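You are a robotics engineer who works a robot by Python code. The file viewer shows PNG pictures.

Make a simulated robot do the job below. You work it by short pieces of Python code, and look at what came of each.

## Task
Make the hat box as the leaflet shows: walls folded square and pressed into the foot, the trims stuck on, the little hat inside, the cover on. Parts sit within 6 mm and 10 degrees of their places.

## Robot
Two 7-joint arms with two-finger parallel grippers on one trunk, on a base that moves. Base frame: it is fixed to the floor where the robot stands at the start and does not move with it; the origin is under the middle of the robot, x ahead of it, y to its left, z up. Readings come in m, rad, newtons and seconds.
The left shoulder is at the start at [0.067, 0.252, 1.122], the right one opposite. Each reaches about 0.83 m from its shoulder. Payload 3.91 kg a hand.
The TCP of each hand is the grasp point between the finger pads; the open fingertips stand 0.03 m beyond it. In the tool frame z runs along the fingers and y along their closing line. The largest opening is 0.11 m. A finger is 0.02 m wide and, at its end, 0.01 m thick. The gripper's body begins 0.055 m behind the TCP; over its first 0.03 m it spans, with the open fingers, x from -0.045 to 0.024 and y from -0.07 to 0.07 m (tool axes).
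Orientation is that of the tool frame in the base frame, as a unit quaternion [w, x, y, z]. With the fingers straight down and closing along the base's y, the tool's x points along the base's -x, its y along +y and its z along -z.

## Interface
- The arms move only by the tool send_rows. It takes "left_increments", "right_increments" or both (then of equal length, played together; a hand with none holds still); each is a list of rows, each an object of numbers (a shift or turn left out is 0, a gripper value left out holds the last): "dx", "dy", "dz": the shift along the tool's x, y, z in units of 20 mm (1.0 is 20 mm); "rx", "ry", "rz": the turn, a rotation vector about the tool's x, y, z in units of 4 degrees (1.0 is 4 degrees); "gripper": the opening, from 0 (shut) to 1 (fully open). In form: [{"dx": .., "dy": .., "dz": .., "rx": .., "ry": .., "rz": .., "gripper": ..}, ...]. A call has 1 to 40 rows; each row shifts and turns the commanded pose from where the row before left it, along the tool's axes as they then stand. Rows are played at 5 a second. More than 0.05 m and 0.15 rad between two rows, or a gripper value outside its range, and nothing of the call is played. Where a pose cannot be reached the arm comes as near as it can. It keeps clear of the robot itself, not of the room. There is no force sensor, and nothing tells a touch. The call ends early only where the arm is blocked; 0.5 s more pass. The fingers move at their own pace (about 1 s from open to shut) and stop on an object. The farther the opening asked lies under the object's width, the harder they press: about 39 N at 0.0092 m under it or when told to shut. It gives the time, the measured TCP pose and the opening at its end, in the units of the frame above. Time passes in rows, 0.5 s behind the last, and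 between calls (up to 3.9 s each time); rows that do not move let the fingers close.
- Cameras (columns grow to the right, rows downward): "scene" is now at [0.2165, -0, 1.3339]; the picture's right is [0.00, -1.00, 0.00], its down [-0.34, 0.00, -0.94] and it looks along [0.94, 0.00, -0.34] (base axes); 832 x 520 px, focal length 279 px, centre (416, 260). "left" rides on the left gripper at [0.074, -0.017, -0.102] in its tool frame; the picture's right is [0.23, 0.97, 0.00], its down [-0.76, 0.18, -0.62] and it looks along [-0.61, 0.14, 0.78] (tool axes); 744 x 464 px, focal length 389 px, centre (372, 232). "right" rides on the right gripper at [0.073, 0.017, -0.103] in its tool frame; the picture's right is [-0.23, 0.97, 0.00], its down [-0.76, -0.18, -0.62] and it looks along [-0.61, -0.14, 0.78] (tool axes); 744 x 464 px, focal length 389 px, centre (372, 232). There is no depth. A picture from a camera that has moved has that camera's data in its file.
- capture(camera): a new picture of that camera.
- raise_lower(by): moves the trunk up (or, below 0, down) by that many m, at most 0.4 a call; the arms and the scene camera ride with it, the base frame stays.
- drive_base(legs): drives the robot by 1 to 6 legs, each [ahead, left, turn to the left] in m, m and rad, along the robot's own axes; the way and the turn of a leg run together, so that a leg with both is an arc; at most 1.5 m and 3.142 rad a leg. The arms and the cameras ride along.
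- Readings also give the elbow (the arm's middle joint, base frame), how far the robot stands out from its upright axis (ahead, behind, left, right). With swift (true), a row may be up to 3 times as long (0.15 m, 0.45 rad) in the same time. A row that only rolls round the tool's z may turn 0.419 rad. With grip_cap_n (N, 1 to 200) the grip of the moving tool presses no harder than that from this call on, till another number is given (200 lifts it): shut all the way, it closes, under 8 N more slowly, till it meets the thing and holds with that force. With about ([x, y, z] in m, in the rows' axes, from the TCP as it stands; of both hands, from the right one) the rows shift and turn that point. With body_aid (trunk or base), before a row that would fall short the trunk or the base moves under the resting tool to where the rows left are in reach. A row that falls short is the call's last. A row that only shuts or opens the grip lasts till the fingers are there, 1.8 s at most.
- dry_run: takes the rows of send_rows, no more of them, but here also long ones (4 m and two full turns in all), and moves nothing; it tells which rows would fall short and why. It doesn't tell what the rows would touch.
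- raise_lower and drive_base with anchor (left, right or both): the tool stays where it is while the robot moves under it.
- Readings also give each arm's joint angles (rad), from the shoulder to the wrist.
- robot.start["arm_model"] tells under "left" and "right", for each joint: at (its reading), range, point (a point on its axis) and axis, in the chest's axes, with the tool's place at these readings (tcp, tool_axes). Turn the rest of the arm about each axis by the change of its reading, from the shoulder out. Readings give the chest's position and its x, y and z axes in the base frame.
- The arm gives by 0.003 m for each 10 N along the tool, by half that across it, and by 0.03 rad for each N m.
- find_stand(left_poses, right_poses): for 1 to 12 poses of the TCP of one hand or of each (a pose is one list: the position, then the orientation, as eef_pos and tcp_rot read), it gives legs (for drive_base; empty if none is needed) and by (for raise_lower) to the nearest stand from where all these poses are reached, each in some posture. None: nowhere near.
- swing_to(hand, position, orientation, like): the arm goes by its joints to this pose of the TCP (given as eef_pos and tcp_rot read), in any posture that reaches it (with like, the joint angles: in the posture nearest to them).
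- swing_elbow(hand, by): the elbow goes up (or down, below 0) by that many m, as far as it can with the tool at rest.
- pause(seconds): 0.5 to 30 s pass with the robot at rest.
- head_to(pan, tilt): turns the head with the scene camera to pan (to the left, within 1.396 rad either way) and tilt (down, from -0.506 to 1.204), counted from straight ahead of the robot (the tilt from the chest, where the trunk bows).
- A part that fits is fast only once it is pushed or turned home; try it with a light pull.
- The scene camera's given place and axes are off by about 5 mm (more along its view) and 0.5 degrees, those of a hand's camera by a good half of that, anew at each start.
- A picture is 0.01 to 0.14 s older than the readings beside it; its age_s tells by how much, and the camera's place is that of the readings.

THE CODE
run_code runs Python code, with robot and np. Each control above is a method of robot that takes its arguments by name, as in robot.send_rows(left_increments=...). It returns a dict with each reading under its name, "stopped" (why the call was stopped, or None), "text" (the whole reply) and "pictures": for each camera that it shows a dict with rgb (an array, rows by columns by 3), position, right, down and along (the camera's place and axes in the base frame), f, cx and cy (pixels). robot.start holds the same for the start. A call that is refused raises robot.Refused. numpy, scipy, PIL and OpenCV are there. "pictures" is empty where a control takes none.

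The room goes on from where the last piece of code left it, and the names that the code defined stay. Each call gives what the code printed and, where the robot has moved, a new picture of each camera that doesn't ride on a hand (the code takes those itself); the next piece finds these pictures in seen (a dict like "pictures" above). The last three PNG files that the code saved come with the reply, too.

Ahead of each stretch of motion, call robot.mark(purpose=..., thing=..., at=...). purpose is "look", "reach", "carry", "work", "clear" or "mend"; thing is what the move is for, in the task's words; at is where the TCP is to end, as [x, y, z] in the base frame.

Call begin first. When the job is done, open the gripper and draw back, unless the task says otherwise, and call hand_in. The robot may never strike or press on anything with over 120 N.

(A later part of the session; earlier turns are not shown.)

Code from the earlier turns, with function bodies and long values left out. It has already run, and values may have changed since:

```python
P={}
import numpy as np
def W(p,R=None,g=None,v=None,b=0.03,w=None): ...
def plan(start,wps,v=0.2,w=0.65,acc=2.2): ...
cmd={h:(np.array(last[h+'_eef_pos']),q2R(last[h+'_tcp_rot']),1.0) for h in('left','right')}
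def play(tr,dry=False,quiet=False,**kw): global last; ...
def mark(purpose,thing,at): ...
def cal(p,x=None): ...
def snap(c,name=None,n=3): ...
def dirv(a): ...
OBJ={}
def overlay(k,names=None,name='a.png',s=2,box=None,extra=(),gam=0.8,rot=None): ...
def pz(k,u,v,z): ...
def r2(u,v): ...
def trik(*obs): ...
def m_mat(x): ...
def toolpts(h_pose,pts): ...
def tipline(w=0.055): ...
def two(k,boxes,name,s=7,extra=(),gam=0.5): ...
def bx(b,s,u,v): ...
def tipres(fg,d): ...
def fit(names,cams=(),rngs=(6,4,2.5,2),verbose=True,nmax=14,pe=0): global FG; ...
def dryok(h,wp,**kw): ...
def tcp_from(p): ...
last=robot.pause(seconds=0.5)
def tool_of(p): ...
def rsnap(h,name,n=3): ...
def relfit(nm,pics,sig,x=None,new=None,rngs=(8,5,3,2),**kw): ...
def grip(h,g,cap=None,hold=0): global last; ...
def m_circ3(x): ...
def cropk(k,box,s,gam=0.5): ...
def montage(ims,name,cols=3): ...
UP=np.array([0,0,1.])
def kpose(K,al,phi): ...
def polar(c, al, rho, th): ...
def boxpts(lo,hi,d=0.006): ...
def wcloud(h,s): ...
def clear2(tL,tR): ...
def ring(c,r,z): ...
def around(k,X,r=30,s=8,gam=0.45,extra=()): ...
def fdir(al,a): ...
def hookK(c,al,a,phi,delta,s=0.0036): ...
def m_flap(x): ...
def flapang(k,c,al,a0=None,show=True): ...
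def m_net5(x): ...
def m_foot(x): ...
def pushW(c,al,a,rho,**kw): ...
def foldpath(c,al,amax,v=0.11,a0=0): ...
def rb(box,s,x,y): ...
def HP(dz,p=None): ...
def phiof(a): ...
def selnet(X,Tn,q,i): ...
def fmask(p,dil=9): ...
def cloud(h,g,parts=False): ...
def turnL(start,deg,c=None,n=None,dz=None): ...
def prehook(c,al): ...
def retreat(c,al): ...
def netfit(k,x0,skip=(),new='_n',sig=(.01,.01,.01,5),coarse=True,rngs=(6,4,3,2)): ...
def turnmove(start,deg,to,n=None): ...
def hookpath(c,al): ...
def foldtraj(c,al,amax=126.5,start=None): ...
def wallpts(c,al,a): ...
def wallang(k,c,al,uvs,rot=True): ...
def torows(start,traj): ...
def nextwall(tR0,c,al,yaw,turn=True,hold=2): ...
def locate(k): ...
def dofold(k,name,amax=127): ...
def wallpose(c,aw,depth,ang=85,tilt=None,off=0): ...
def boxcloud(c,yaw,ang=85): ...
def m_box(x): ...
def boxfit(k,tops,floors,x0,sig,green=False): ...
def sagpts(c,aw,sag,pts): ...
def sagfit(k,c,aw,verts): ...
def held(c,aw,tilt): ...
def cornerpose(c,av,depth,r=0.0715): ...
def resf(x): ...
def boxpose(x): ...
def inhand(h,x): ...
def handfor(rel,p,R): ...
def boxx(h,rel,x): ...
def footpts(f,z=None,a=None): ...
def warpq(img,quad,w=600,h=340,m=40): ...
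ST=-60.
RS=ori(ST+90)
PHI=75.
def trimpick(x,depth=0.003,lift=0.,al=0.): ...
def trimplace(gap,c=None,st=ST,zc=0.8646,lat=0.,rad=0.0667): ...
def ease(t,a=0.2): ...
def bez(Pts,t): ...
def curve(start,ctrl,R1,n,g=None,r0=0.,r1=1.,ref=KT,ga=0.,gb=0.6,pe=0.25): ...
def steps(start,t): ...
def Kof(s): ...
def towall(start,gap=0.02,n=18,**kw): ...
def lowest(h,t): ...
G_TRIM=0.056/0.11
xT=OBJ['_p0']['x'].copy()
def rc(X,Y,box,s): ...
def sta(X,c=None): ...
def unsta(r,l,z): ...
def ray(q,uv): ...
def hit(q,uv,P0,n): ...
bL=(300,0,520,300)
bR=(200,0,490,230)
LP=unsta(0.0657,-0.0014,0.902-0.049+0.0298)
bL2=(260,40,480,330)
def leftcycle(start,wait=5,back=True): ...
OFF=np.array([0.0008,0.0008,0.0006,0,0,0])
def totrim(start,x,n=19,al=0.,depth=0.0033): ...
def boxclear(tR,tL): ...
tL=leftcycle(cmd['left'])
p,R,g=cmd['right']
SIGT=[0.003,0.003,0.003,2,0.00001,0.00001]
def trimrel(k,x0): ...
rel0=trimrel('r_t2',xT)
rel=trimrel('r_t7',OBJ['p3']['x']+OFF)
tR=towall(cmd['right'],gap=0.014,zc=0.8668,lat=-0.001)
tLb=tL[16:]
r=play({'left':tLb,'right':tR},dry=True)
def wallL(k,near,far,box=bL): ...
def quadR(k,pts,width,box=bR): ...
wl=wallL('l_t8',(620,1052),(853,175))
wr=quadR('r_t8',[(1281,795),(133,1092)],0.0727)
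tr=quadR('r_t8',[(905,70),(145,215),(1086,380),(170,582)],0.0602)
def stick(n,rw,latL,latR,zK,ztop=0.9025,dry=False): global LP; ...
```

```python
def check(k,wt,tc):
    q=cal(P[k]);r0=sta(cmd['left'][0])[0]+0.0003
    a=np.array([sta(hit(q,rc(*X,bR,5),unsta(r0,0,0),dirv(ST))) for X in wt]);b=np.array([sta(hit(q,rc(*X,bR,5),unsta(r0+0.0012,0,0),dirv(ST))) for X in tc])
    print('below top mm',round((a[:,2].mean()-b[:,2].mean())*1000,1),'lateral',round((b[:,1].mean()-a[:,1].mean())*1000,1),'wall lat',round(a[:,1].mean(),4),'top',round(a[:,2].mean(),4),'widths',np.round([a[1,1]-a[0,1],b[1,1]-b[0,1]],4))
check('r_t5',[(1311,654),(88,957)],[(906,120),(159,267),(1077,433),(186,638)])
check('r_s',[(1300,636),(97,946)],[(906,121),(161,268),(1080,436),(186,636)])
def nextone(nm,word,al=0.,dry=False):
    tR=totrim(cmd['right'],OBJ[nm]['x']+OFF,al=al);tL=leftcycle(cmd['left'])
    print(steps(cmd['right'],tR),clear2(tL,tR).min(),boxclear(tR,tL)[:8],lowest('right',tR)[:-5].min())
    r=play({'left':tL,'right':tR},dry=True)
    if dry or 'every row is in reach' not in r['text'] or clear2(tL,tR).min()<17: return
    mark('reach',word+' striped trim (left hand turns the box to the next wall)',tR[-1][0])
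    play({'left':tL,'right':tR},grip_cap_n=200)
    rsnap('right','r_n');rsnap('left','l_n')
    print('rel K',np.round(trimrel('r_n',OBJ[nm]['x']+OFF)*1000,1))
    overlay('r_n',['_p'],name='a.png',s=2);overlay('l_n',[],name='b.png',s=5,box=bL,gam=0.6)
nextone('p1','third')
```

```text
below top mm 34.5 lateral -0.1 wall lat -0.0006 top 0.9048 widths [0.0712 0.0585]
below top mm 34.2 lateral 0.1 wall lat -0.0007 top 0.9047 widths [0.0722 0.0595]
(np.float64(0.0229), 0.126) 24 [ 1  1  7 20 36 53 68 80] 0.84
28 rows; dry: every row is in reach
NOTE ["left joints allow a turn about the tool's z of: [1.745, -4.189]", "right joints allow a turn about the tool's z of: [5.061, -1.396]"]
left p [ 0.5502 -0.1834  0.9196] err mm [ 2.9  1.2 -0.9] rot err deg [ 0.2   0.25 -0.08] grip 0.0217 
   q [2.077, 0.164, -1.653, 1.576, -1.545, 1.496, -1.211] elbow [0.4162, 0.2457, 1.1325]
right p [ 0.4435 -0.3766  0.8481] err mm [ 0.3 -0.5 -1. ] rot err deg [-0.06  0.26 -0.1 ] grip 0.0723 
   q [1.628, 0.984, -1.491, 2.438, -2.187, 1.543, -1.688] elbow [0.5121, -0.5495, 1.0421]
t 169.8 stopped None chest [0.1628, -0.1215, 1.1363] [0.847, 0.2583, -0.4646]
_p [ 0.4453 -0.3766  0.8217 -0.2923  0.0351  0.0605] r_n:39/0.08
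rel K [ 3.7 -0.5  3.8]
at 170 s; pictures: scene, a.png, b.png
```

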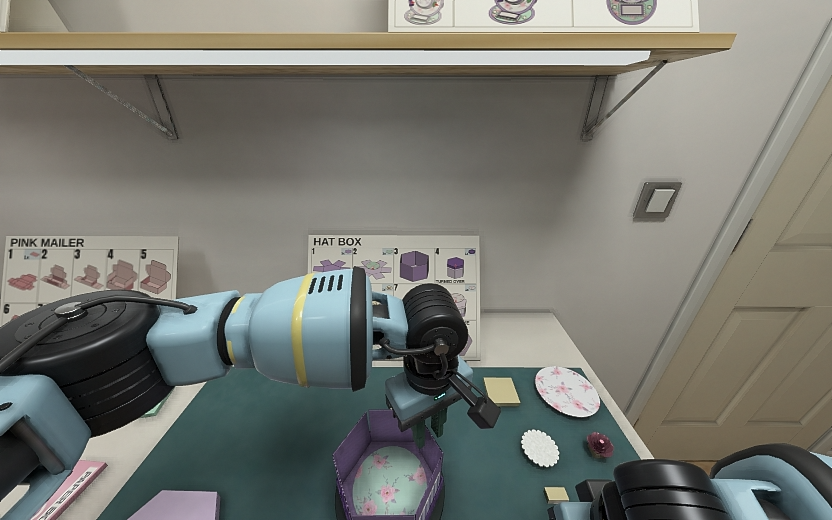

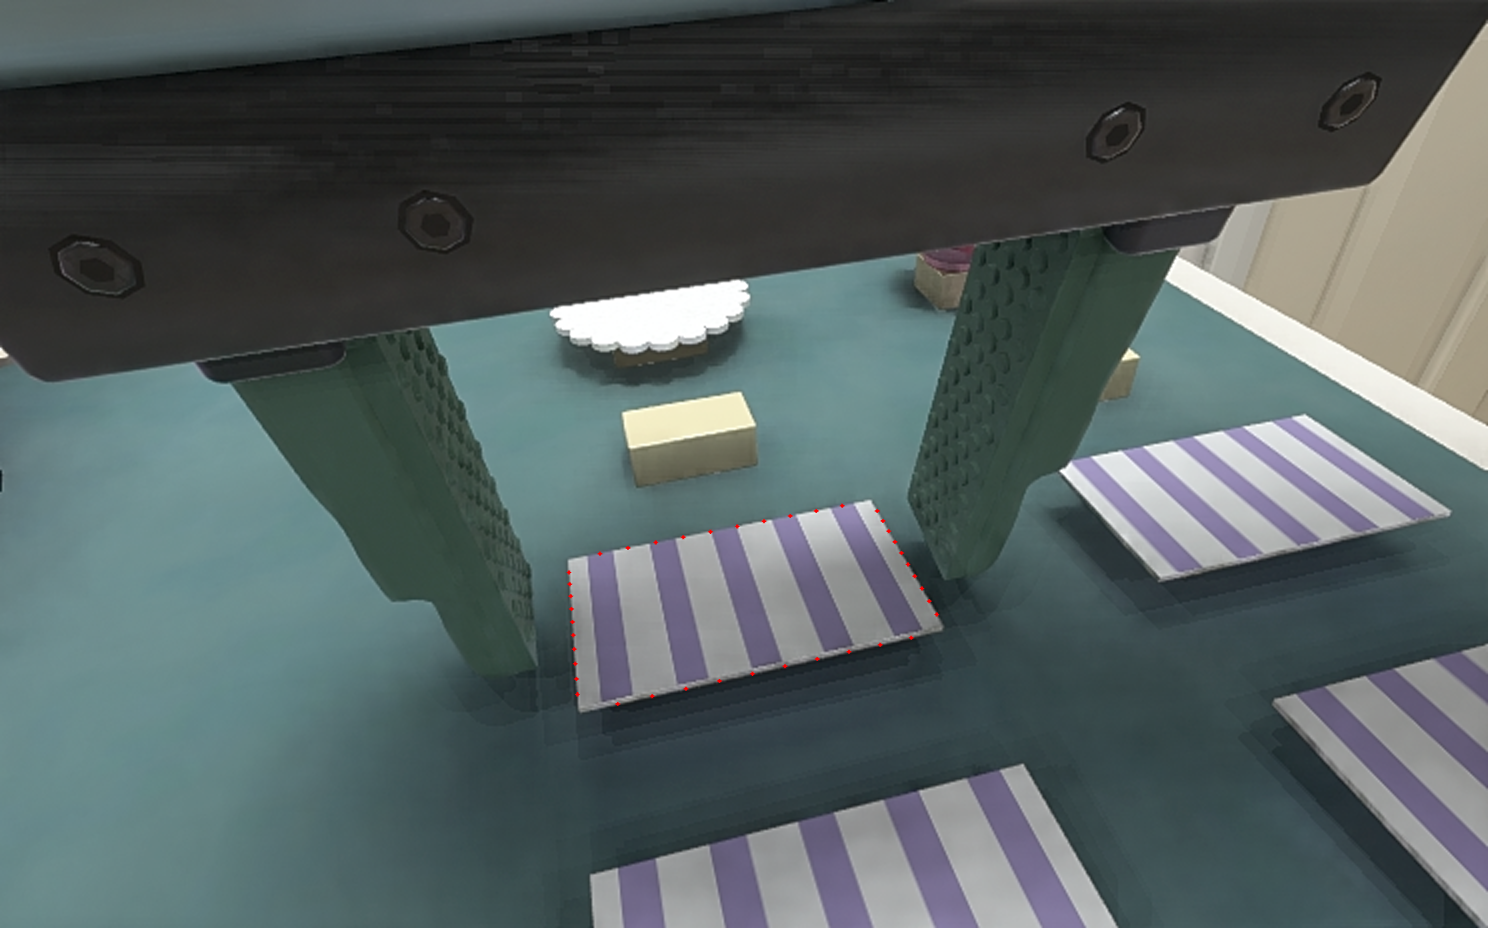

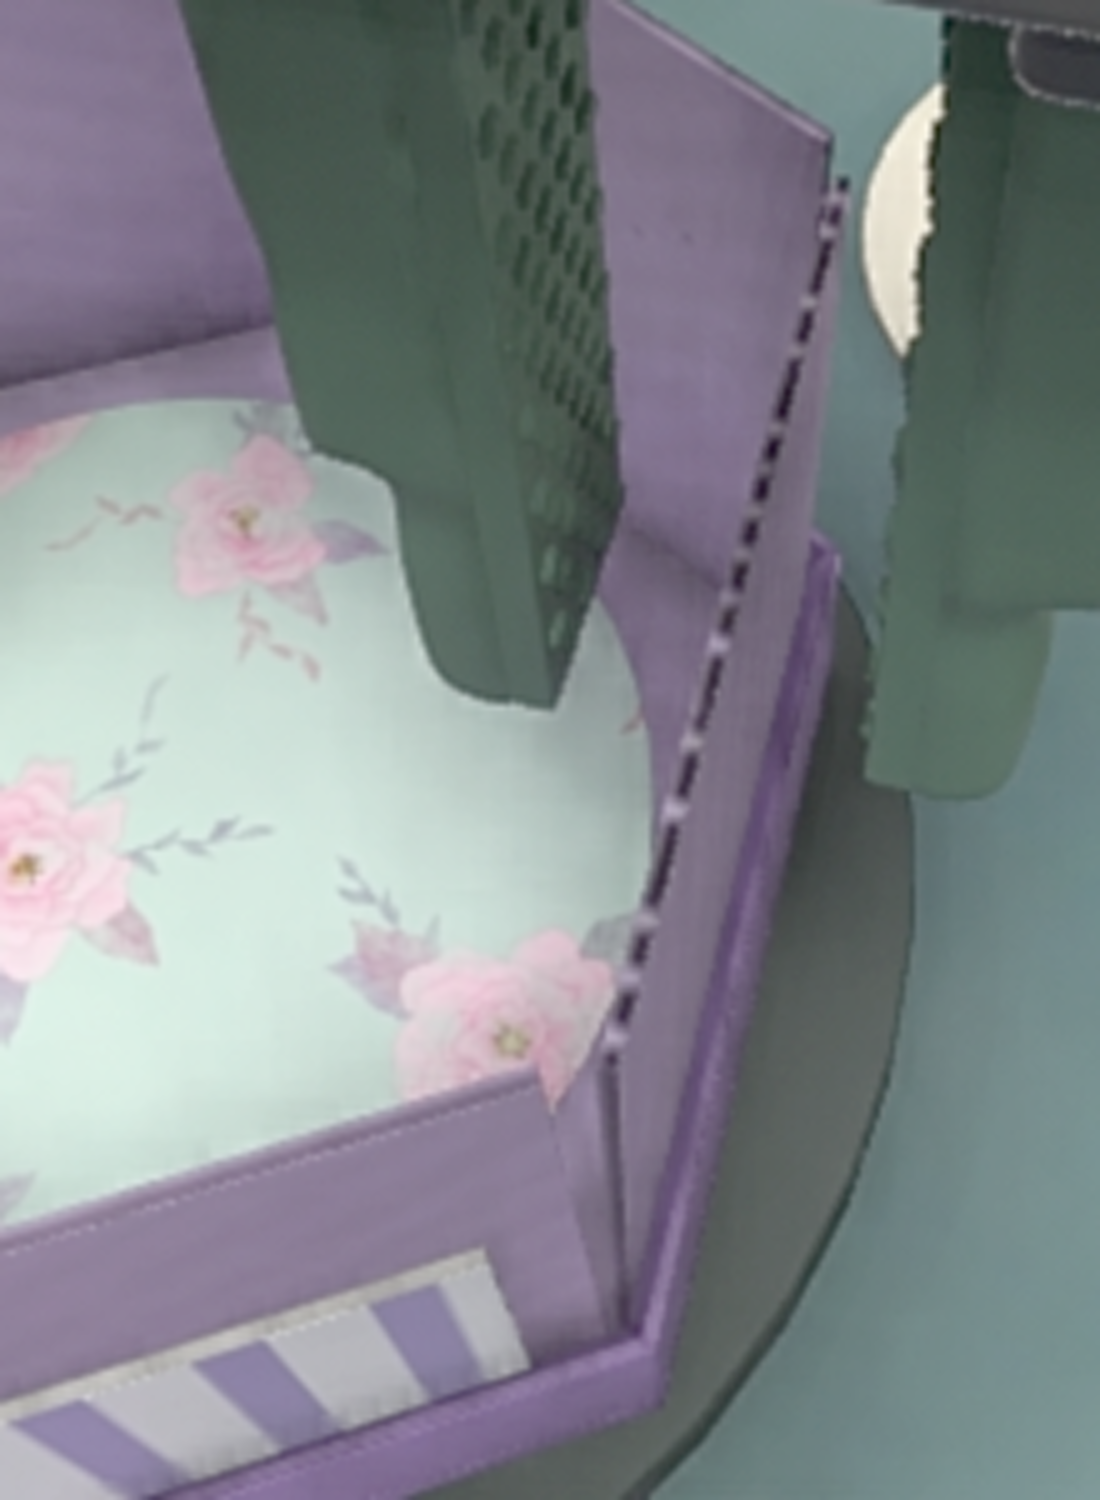

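```python
def bring(word,near,far,nm,zK=0.8719,al=0.,n=20):
    global LP
    wl=wallL('l_n',near,far);rw=min(wl[0]-0.0002,0.0668);lat=wl[1]-0.0004
    p,R,g=cmd['right']
    play({'right':[(p,R,0.6)]+[(p,R,G_TRIM)]*4},grip_cap_n=8,quiet=True)
    rsnap('right','r_g');rel=trimrel('r_g',OBJ[nm]['x']+OFF);print('grip',last['right_grip_width'],'rel',np.round(rel*1000,1),'rw',round(rw,4),'lat',round(lat,4))
    if not(0.057<last['right_grip_width']<0.061 and 0.002<rel[2]<0.007): return
    K=unsta(rw+0.0003,lat-0.0002,zK+(rel[0]-0.0037));d,Rd=kpose(K,ST,PHI);LP=unsta(rw,lat-0.0006,0.9025-0.048+0.0298)
    K0=Kof(cmd['right']);e=dirv(ST)
    tR=curve(cmd['right'],[K0+UP*0.06,np.array([0.56,-0.38,0.90]),K+e*0.13+UP*0.015,K+e*0.07,K+e*0.03,K+e*0.003],Rd,n,r0=0.04,r1=0.84)+[(d,Rd,G_TRIM)]
    tL=[cmd['left']]*(len(tR)-1)+plan(cmd['left'],[W(LP,RS,v=0.08)],0.2,0.65)
    print(steps(cmd['right'],tR),clear2(tL,tR),lowest('right',tR)[3:].min())
    r=play({'left':tL,'right':tR},dry=True)
    if 'every row is in reach' not in r['text'] or clear2(tL,tR).min()<17: return
    mark('carry',word+' striped trim',d)
    play({'left':tL,'right':tR})
    rsnap('right','r_s');rsnap('left','l_s')
    overlay('r_s',[],name='a.png',s=5,box=bR,gam=0.6);overlay('l_s',[],name='b.png',s=5,box=bL2,gam=0.6)
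bring('third',(611,1060),(843,180),'p1')
```

```text
left: top corners [ 0.0662 -0.0379  0.902 ] [0.0658 0.0368 0.902 ] width 0.0747 yaw 0.32
NOTE ["right joints allow a turn about the tool's z of: [5.061, -1.396]"]
_p [ 0.4453 -0.3765  0.8217 -0.3134  0.0351  0.0605] r_g:23/0.06
grip 0.0594 rel [ 3.6 -0.4  3.9] rw 0.0658 lat -0.001
(np.float64(0.0254), 0.129) [69 62 56 58 56 52 37 43 51 45 48 49 47 37 30 26 25 24 23 23 20 18 18 18 18] 0.839
25 rows; dry: every row is in reach
NOTE ["left joints allow a turn about the tool's z of: [1.745, -4.189]", "right joints allow a turn about the tool's z of: [5.236, -1.571]"]
left p [ 0.5475 -0.1845  0.8823] err mm [ 0.2  0.3 -2. ] rot err deg [0.2  0.25 0.18] grip 0.0217 
   q [2.025, 0.161, -1.691, 1.566, -1.599, 1.449, -1.204] elbow [0.4167, 0.245, 1.1128]
right p [ 0.5633 -0.2118  0.8698] err mm [-0.1  0.1 -0.5] rot err deg [-0.12  0.18  0.13] grip 0.0594 
   q [1.44, 0.452, -1.133, 1.21, -0.813, 1.431, -1.604] elbow [0.5396, -0.3973, 0.9558]
t 177.3 stopped None chest [0.1633, -0.1212, 1.1347] [0.8464, 0.2581, -0.4659]
at 177 s; pictures: scene, a.png, b.png
```

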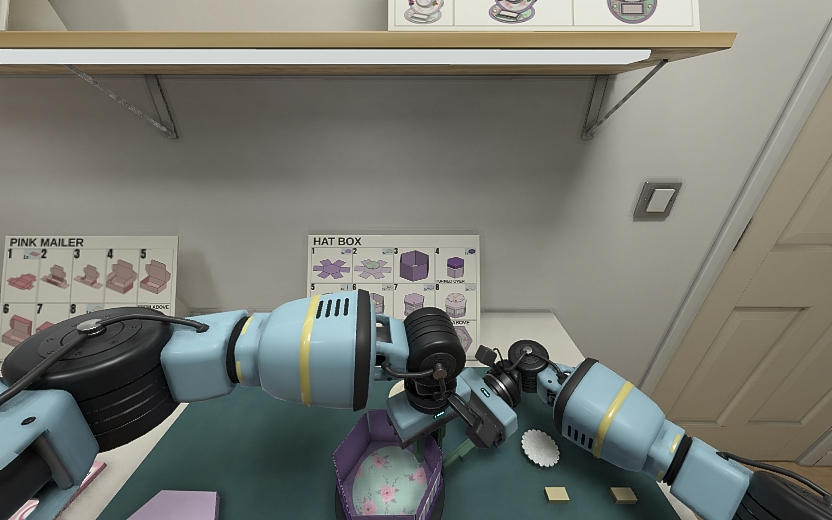

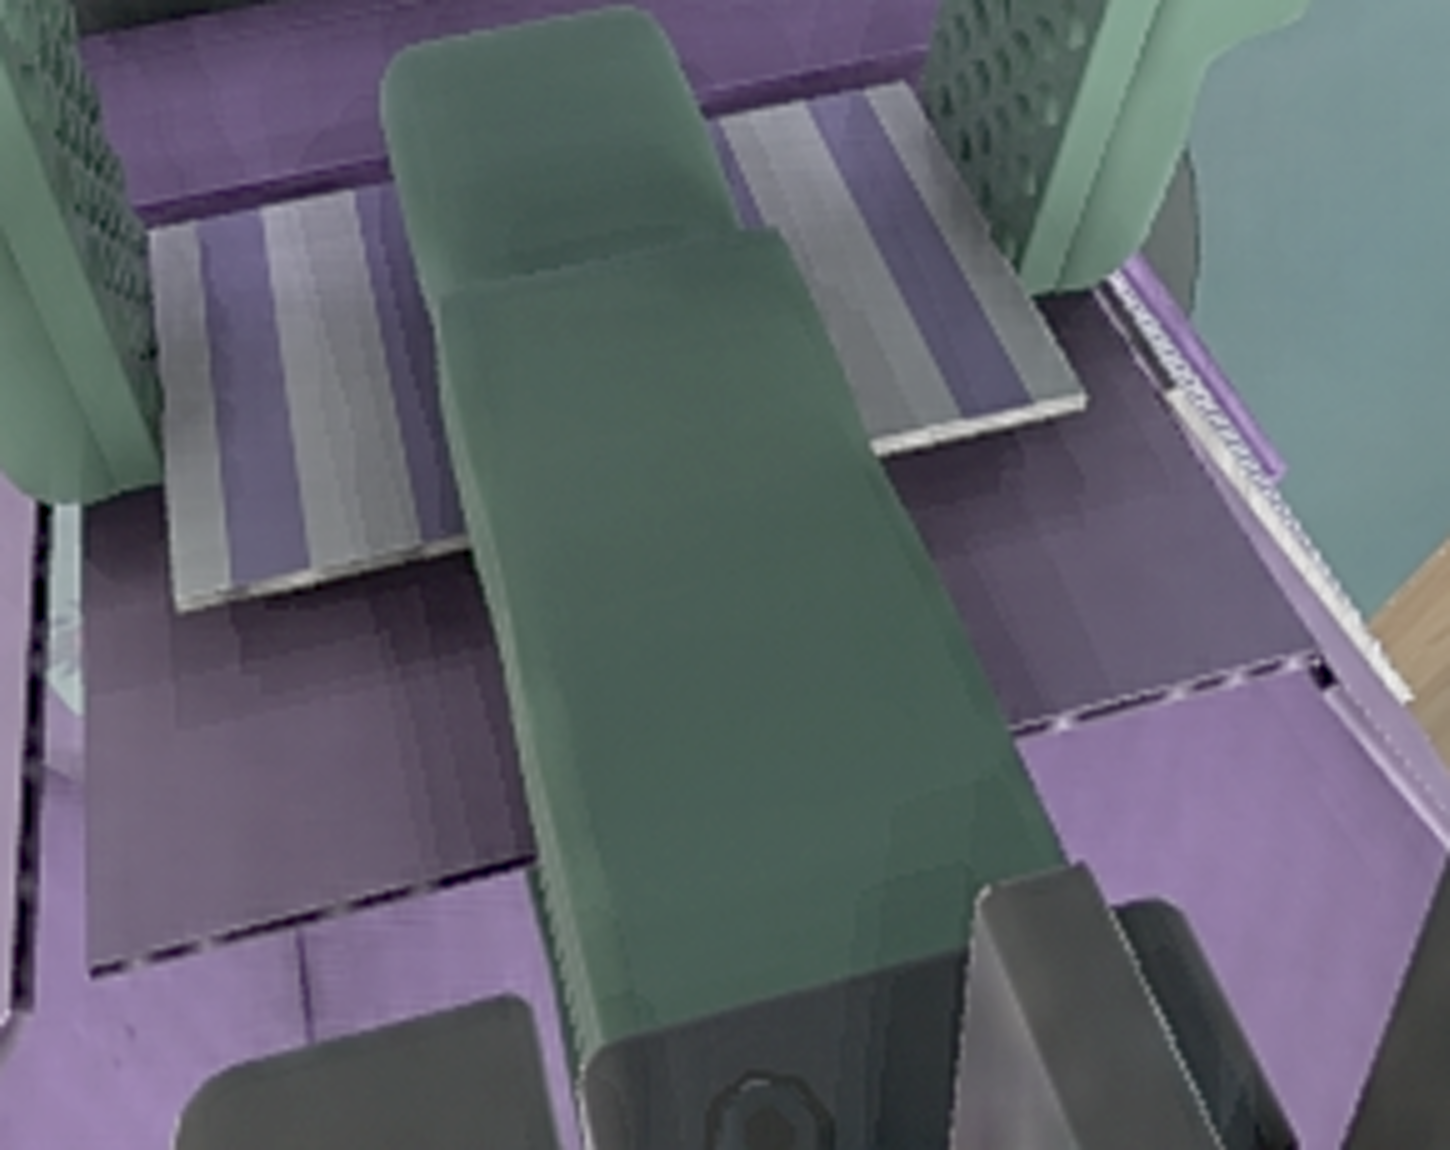

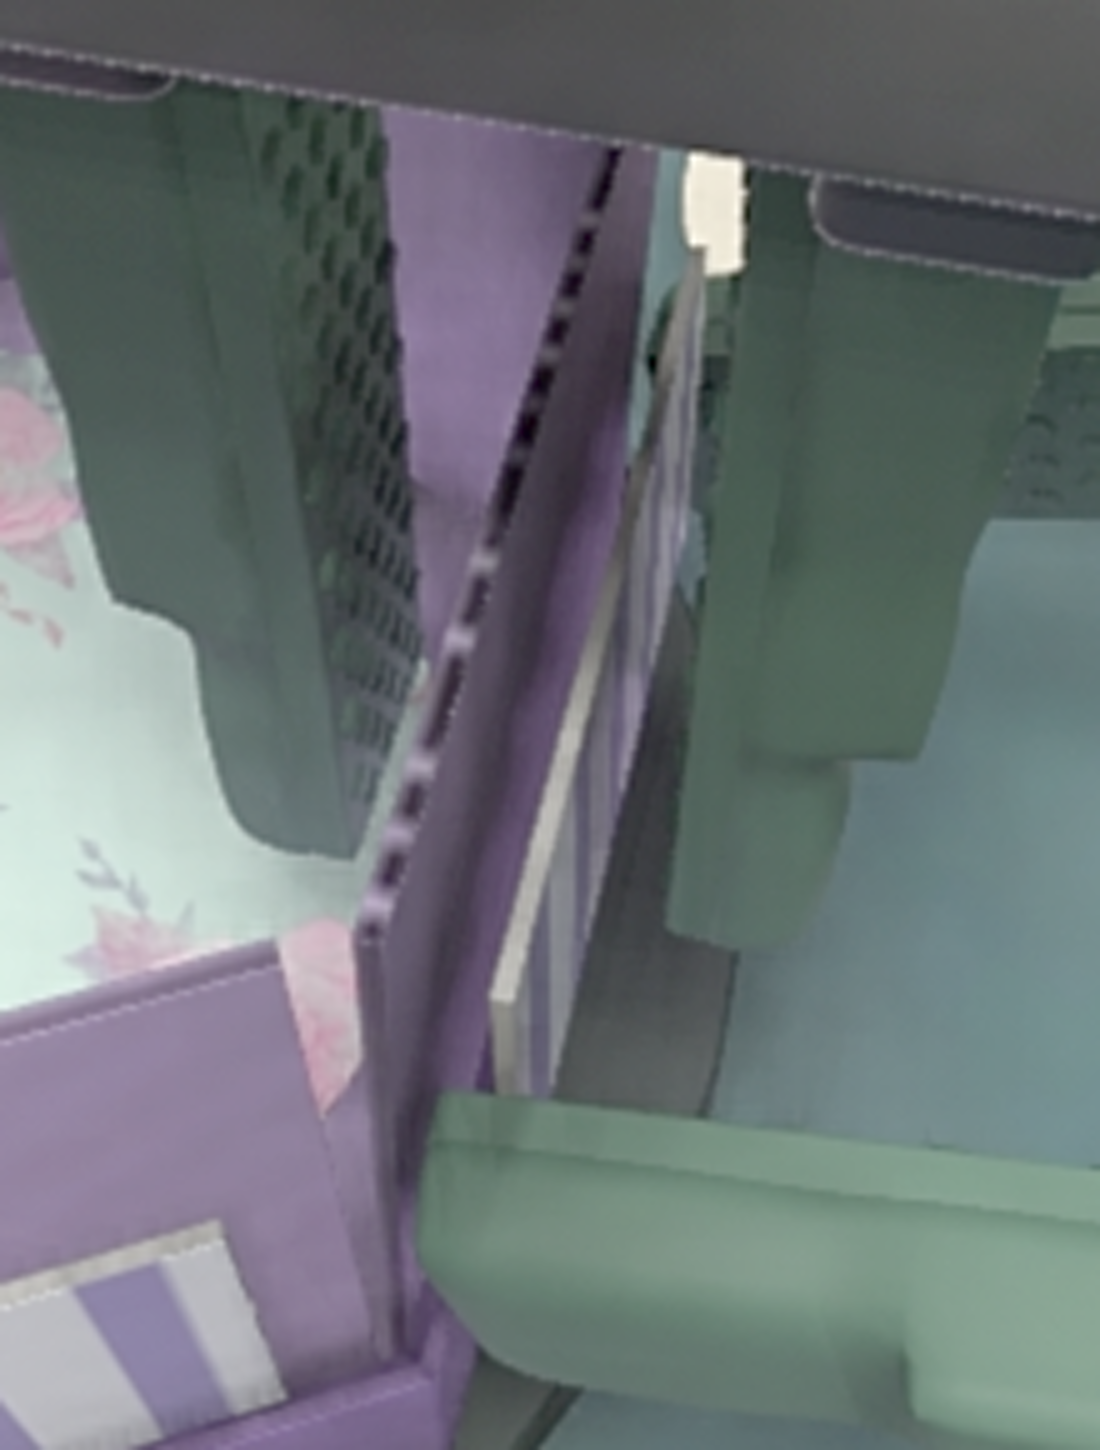

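```python
def pinch(word,inn=0.001,dz=0.,dl=0.):
    p,R,g=cmd['right'];L=cmd['left'][0]
    mark('work','stick the %s trim on its wall'%word,L)
    play({'left':[(L,RS,a) for a in (0.13,0.08,0.03,0,0,0)],'right':[(p-dirv(ST)*inn+UP*dz+dirv(ST+90)*dl,R,g)]},quiet=True)
    print('pinch',last['left_grip_width'],'right',last['right_grip_width'])
    rsnap('right','r_p'+word);overlay('r_p'+word,[],name='c.png',s=5,box=bR,gam=0.6)
    return last['left_grip_width']<0.0035
if pinch('third'): nextone('p4','fourth')
```

```text
NOTE ["left joints allow a turn about the tool's z of: [1.745, -4.189]", "right joints allow a turn about the tool's z of: [5.236, -1.571]"]
pinch 0.0018 right 0.0594
(np.float64(0.0307), 0.126) 23 [ 1  1  6 18 35 52 68 83] 0.839
28 rows; dry: every row is in reach
NOTE ["left joints allow a turn about the tool's z of: [1.745, -4.189]", "right joints allow a turn about the tool's z of: [5.061, -1.047]"]
left p [ 0.55   -0.1833  0.9196] err mm [ 2.7  1.3 -0.9] rot err deg [-0.14  0.21  0.03] grip 0.0218 
   q [2.087, 0.168, -1.665, 1.578, -1.536, 1.48, -1.208] elbow [0.4154, 0.2468, 1.1361]
right p [ 0.4419 -0.4777  0.8473] err mm [-0.7 -1.3 -1.6] rot err deg [-0.17  0.03  0.4 ] grip 0.0724 
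   q [1.497, 1.342, -1.353, 2.429, -2.135, 1.339, -2.009] elbow [0.4348, -0.6393, 1.0771]
t 186.6 stopped None chest [0.1627, -0.1217, 1.1358] [0.8471, 0.2583, -0.4645]
_p [ 0.4451 -0.4764  0.8217 -0.2852  0.0351  0.0605] r_n:39/0.10
rel K [4.  0.  4.1]
at 187 s; pictures: scene, c.png, a.png, b.png
```

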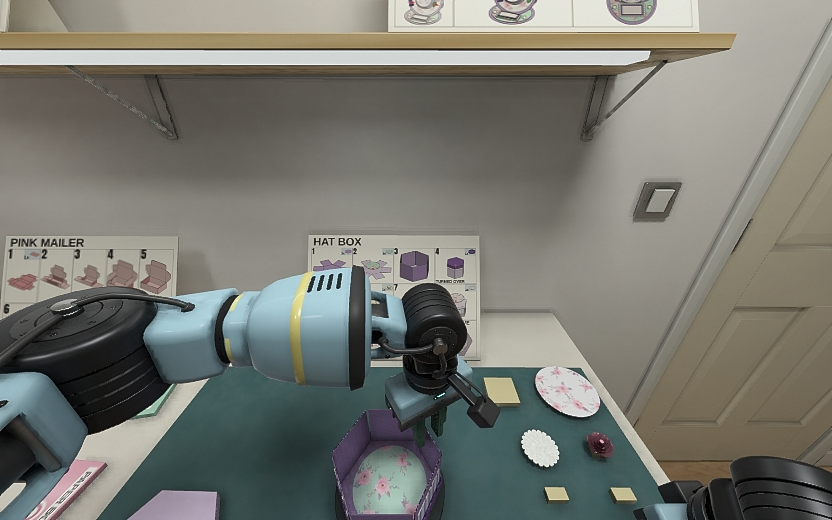

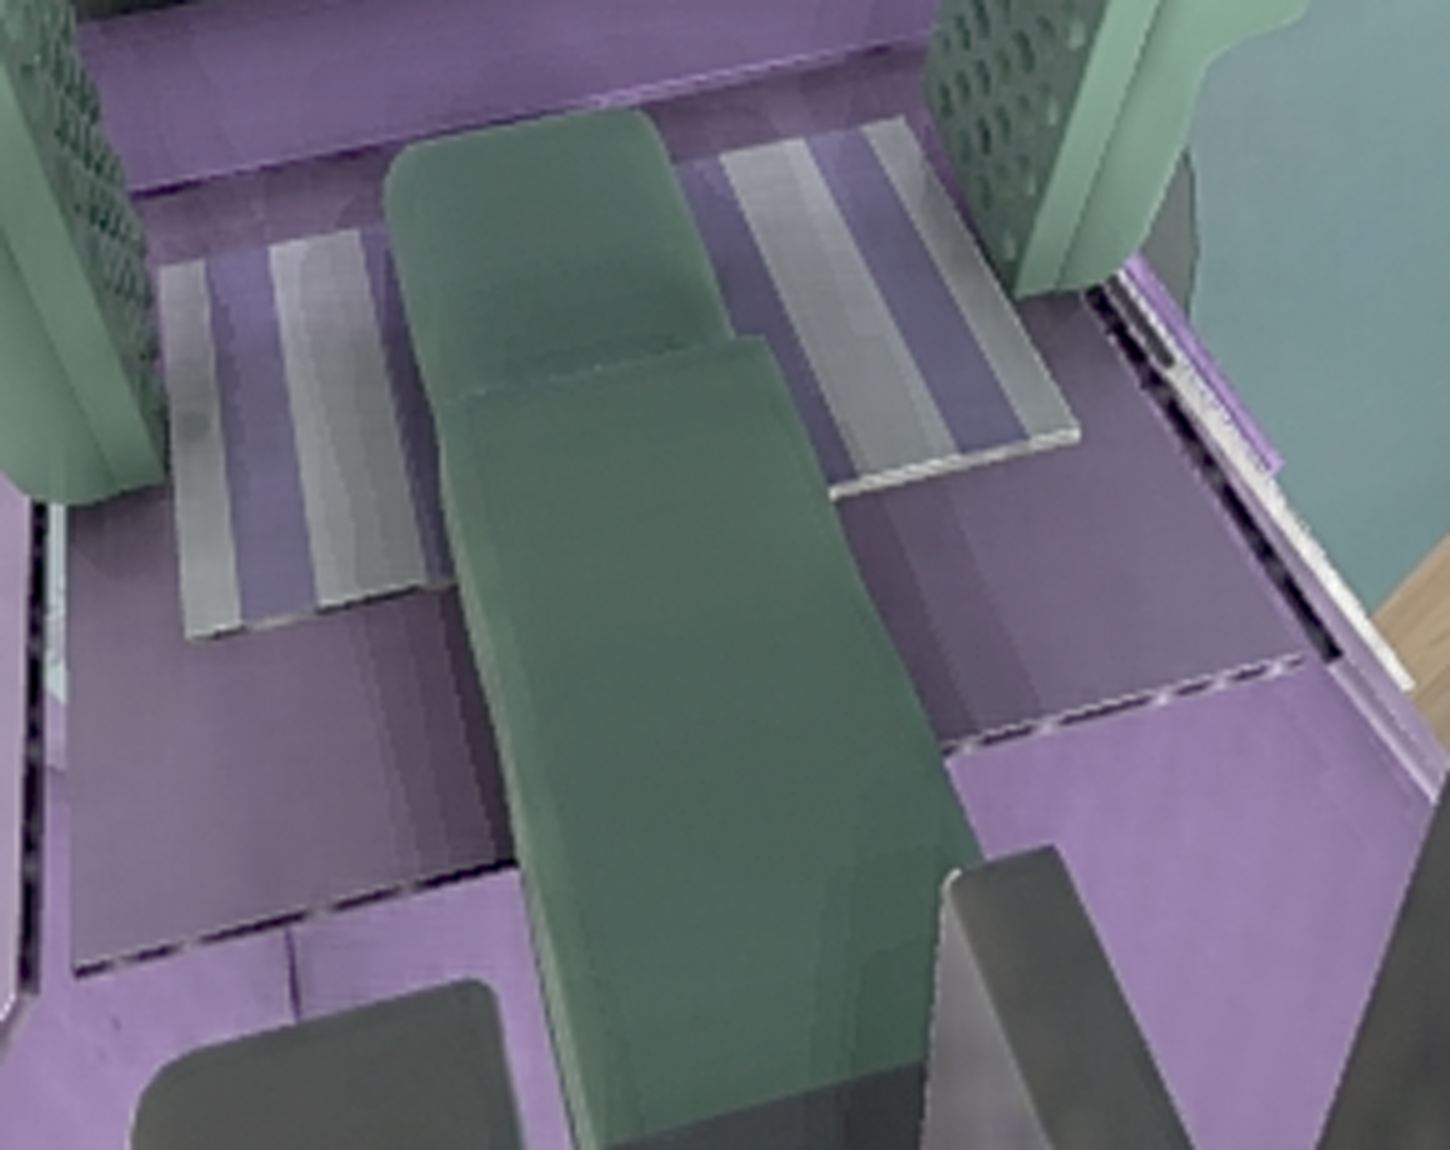

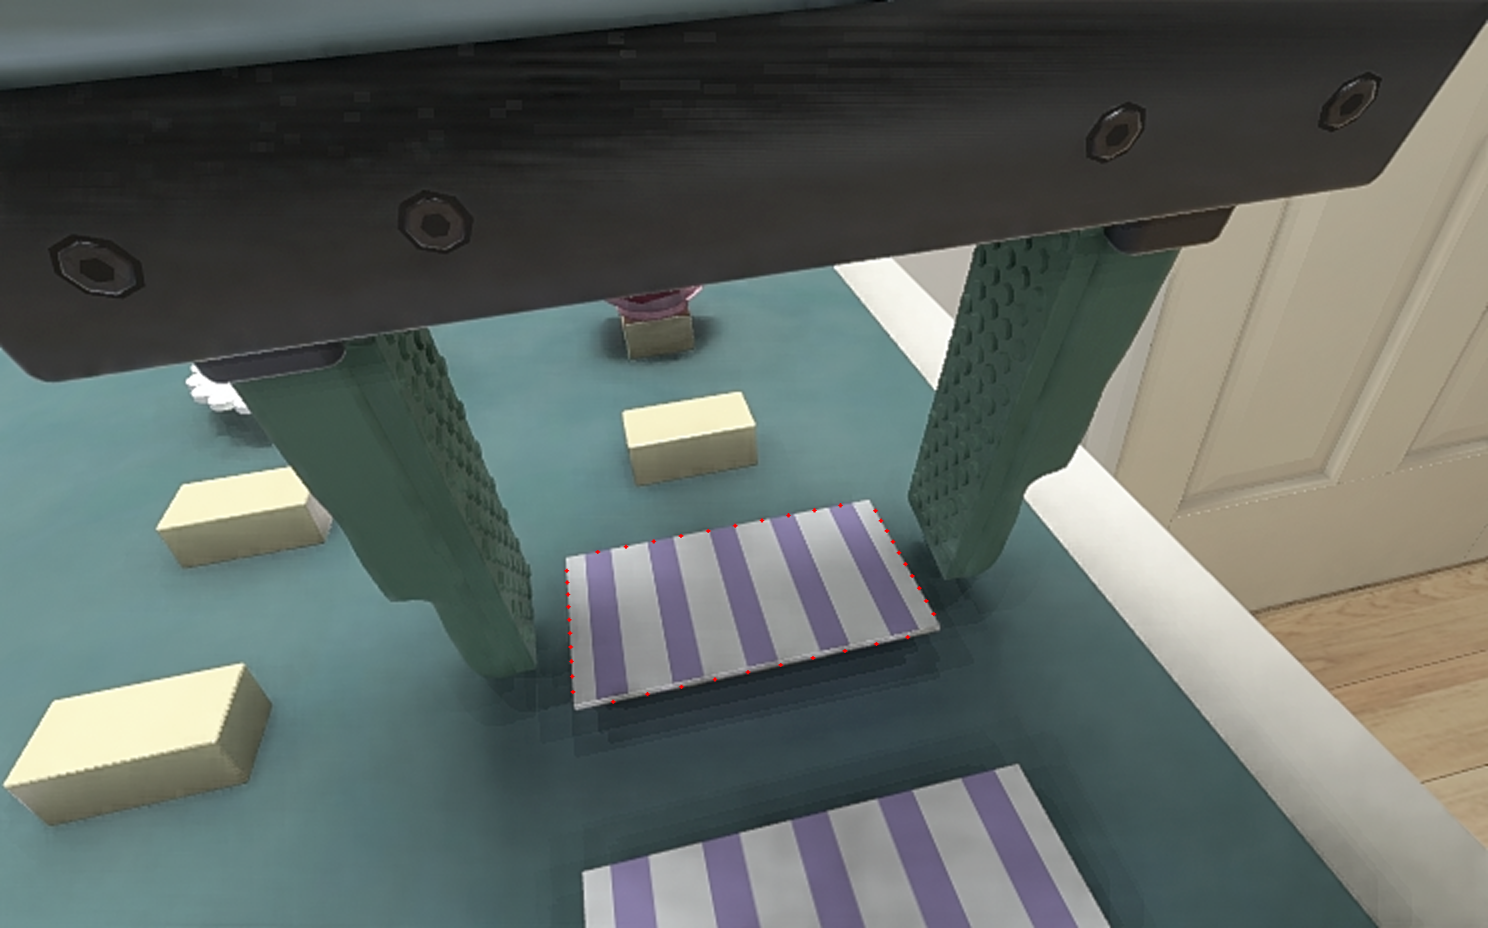

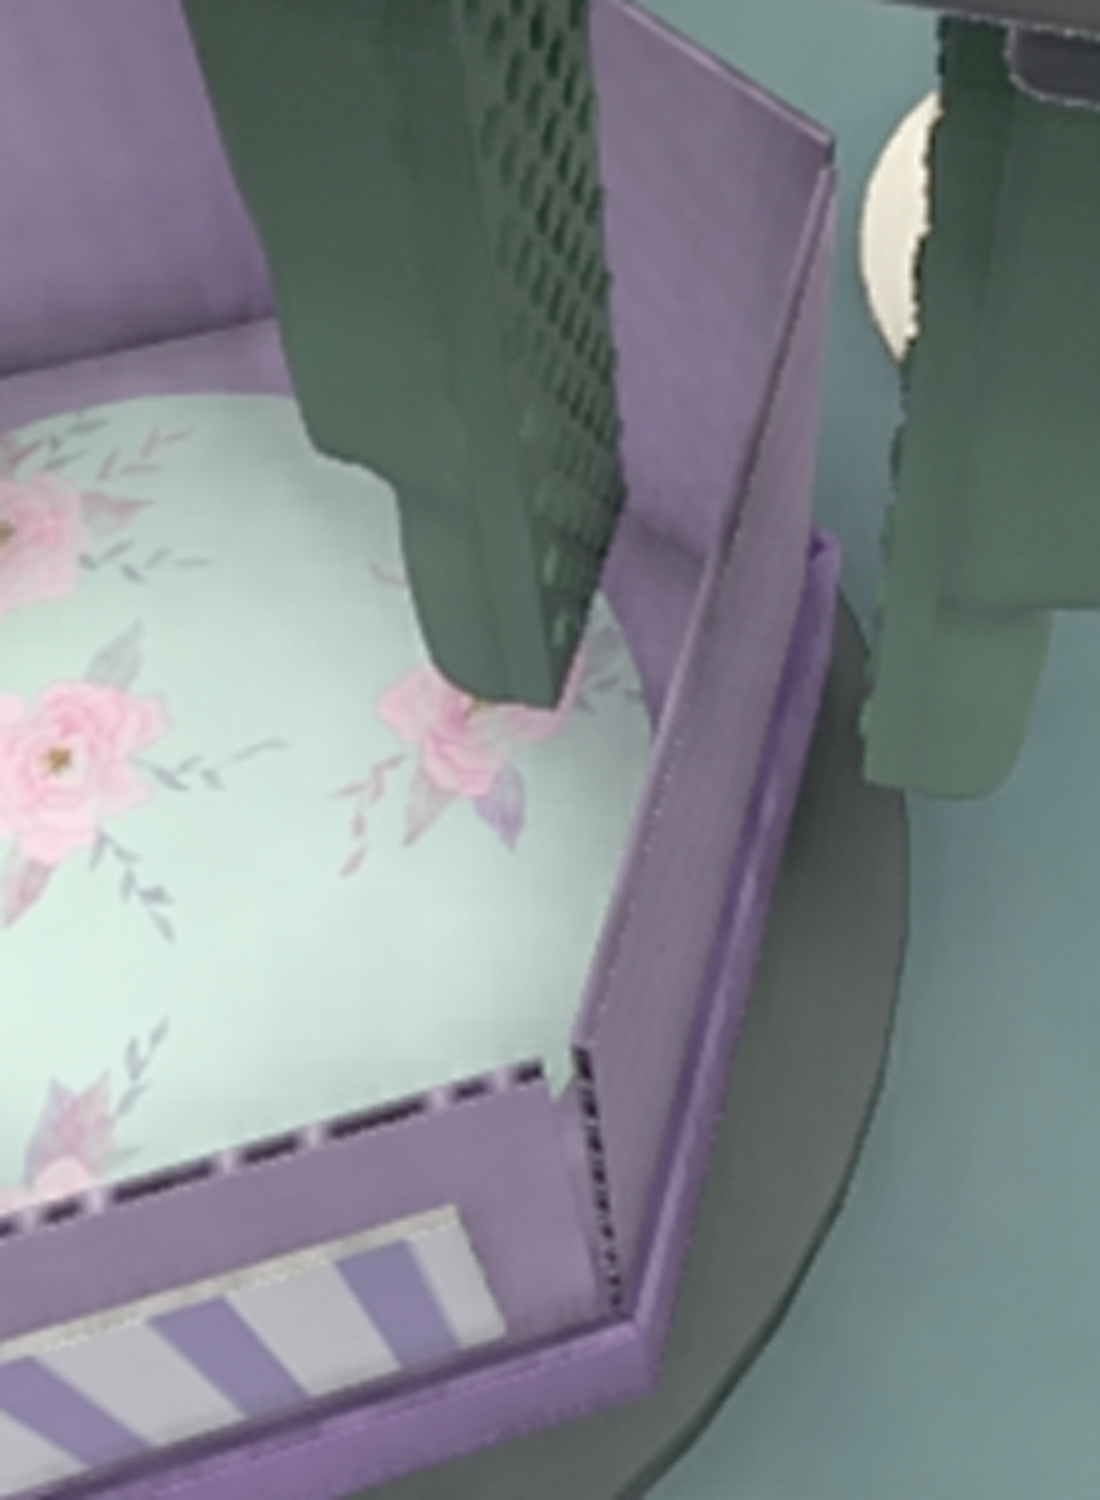

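```python
check('r_pthird',[(1300,652),(74,968)],[(904,118),(159,268),(1079,430),(186,636)])
bring('fourth',(582,1045),(827,170),'p4')
```

```text
below top mm 35.3 lateral -0.8 wall lat -0.0006 top 0.9046 widths [0.0724 0.0593]
left: top corners [ 0.0645 -0.0375  0.902 ] [0.0643 0.0375 0.902 ] width 0.075 yaw 0.19
NOTE ["right joints allow a turn about the tool's z of: [5.061, -1.047]"]
_p [ 0.445  -0.4768  0.8218 -0.2092  0.0351  0.0605] r_g:23/0.10
grip 0.0592 rel [ 3.9 -0.3  4.2] rw 0.0642 lat -0.0004
(np.float64(0.0324), 0.129) [153 151 148 139 123 103  76  66  65  55  52  51  47  36  29  26  24  23  22  22  20  18  18  18  18] 0.839
25 rows; dry: every row is in reach
NOTE ["left joints allow a turn about the tool's z of: [1.745, -4.189]", "right joints allow a turn about the tool's z of: [5.236, -1.571]"]
left p [ 0.5475 -0.1819  0.8818] err mm [ 0.6  1.1 -2.5] rot err deg [-0.13  0.1  -0.12] grip 0.0218 
   q [2.033, 0.168, -1.703, 1.576, -1.592, 1.433, -1.208] elbow [0.4171, 0.248, 1.1123]
right p [ 0.5618 -0.2115  0.8686] err mm [-1.3 -1.3 -2. ] rot err deg [-0.34 -0.06  0.29] grip 0.0592 
   q [1.44, 0.45, -1.129, 1.216, -0.82, 1.426, -1.599] elbow [0.5373, -0.3951, 0.9549]
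t 193.8 stopped None chest [0.164, -0.1218, 1.1348] [0.8462, 0.258, -0.4663]
at 194 s; pictures: scene, a.png, b.png
```

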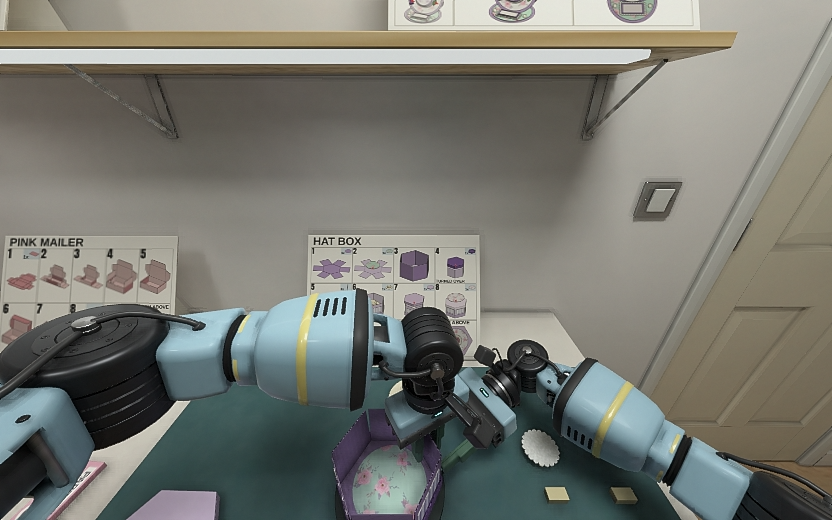

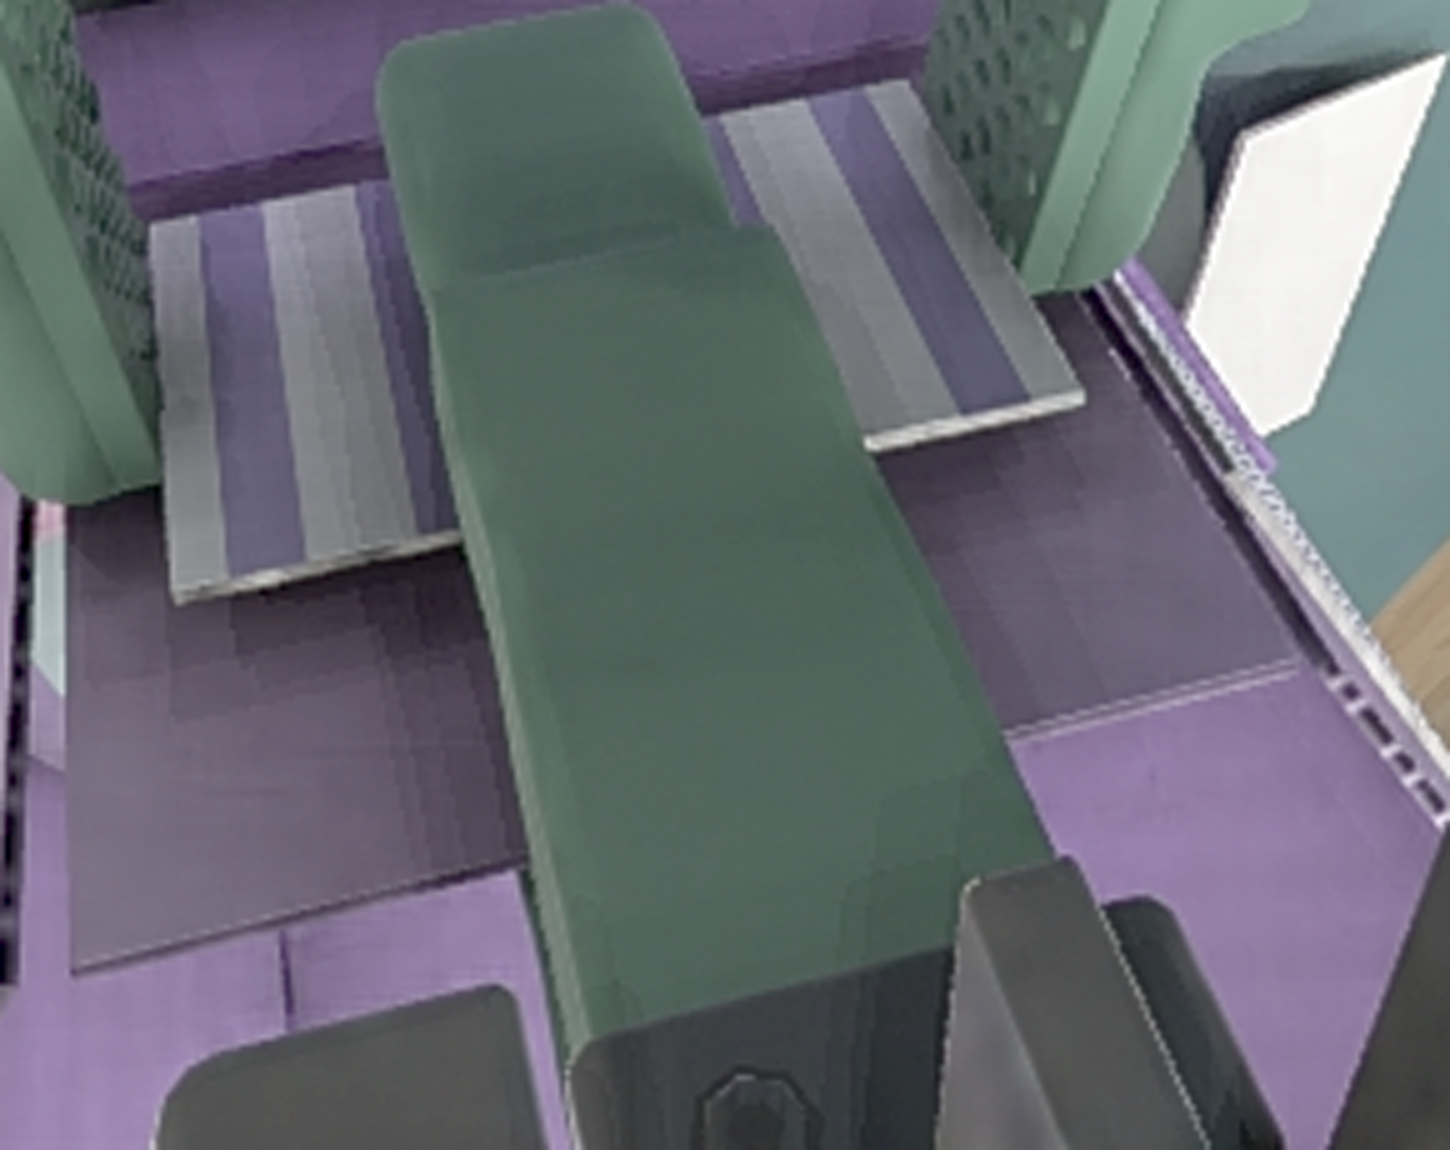

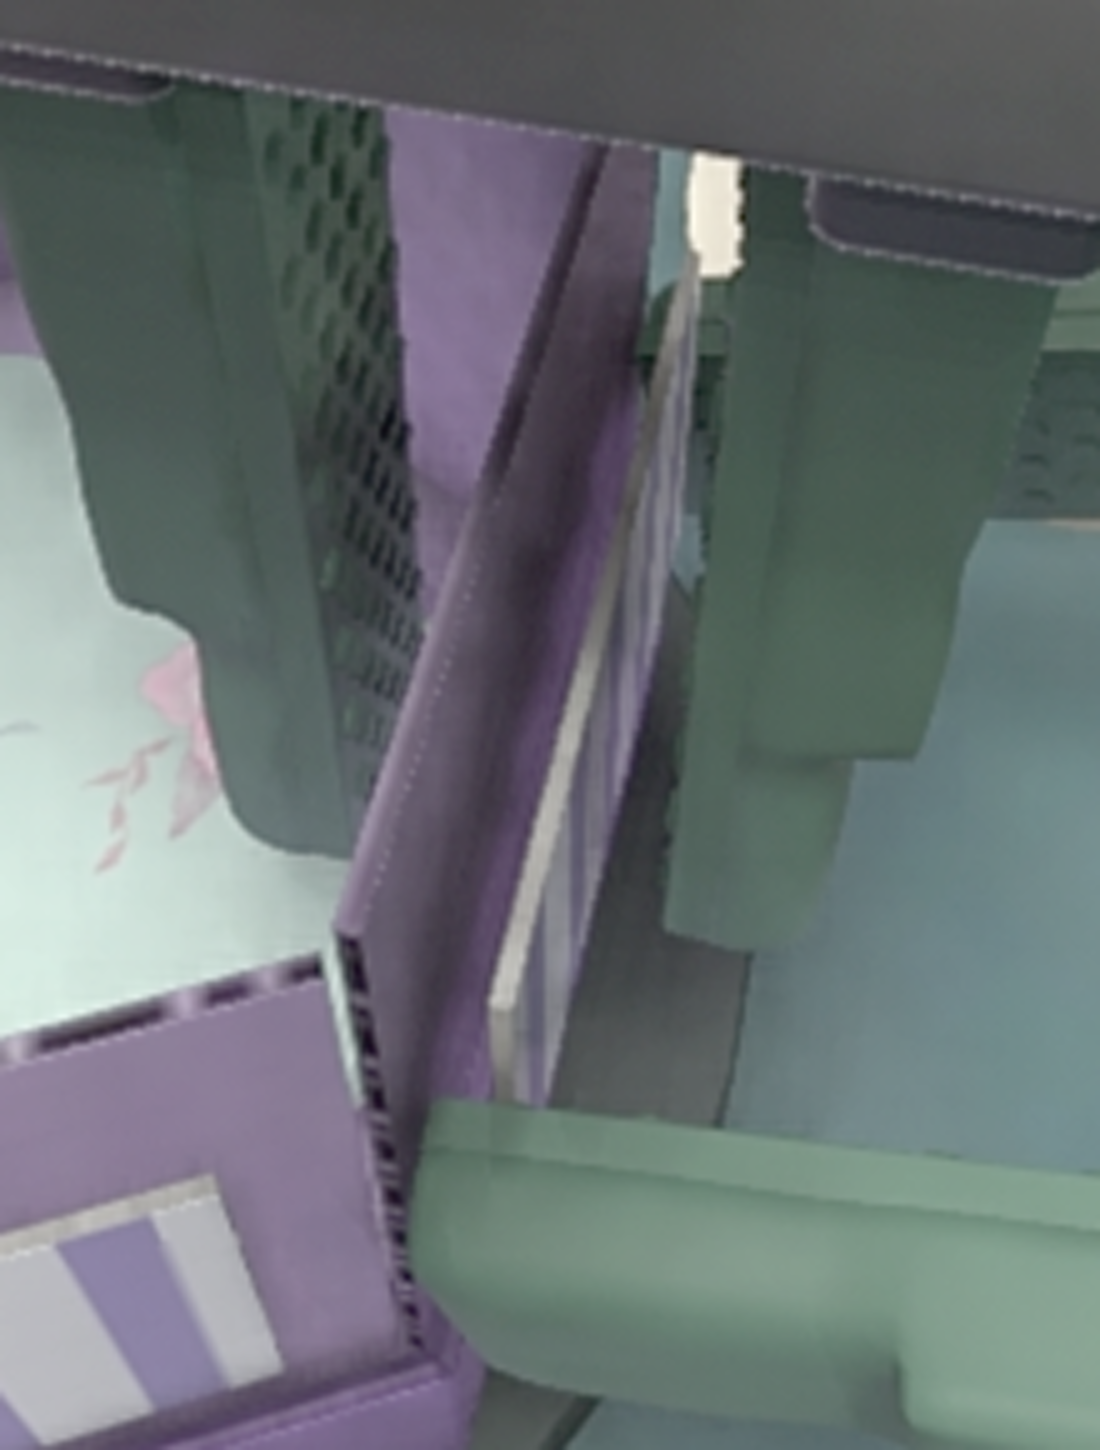

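```python
P['r_s4']=P['r_s'];P['l_s4']=P['l_s'];snap('scene','s_s4',n=4)
overlay('r_s4',[],name='a.png',s=2);overlay('l_s4',[],name='b.png',s=2)
overlay('s_s4',[],name='c.png',s=6,box=(300,390,500,520),gam=0.6)
```

```text
at 194 s; pictures: a.png, b.png, c.png
```

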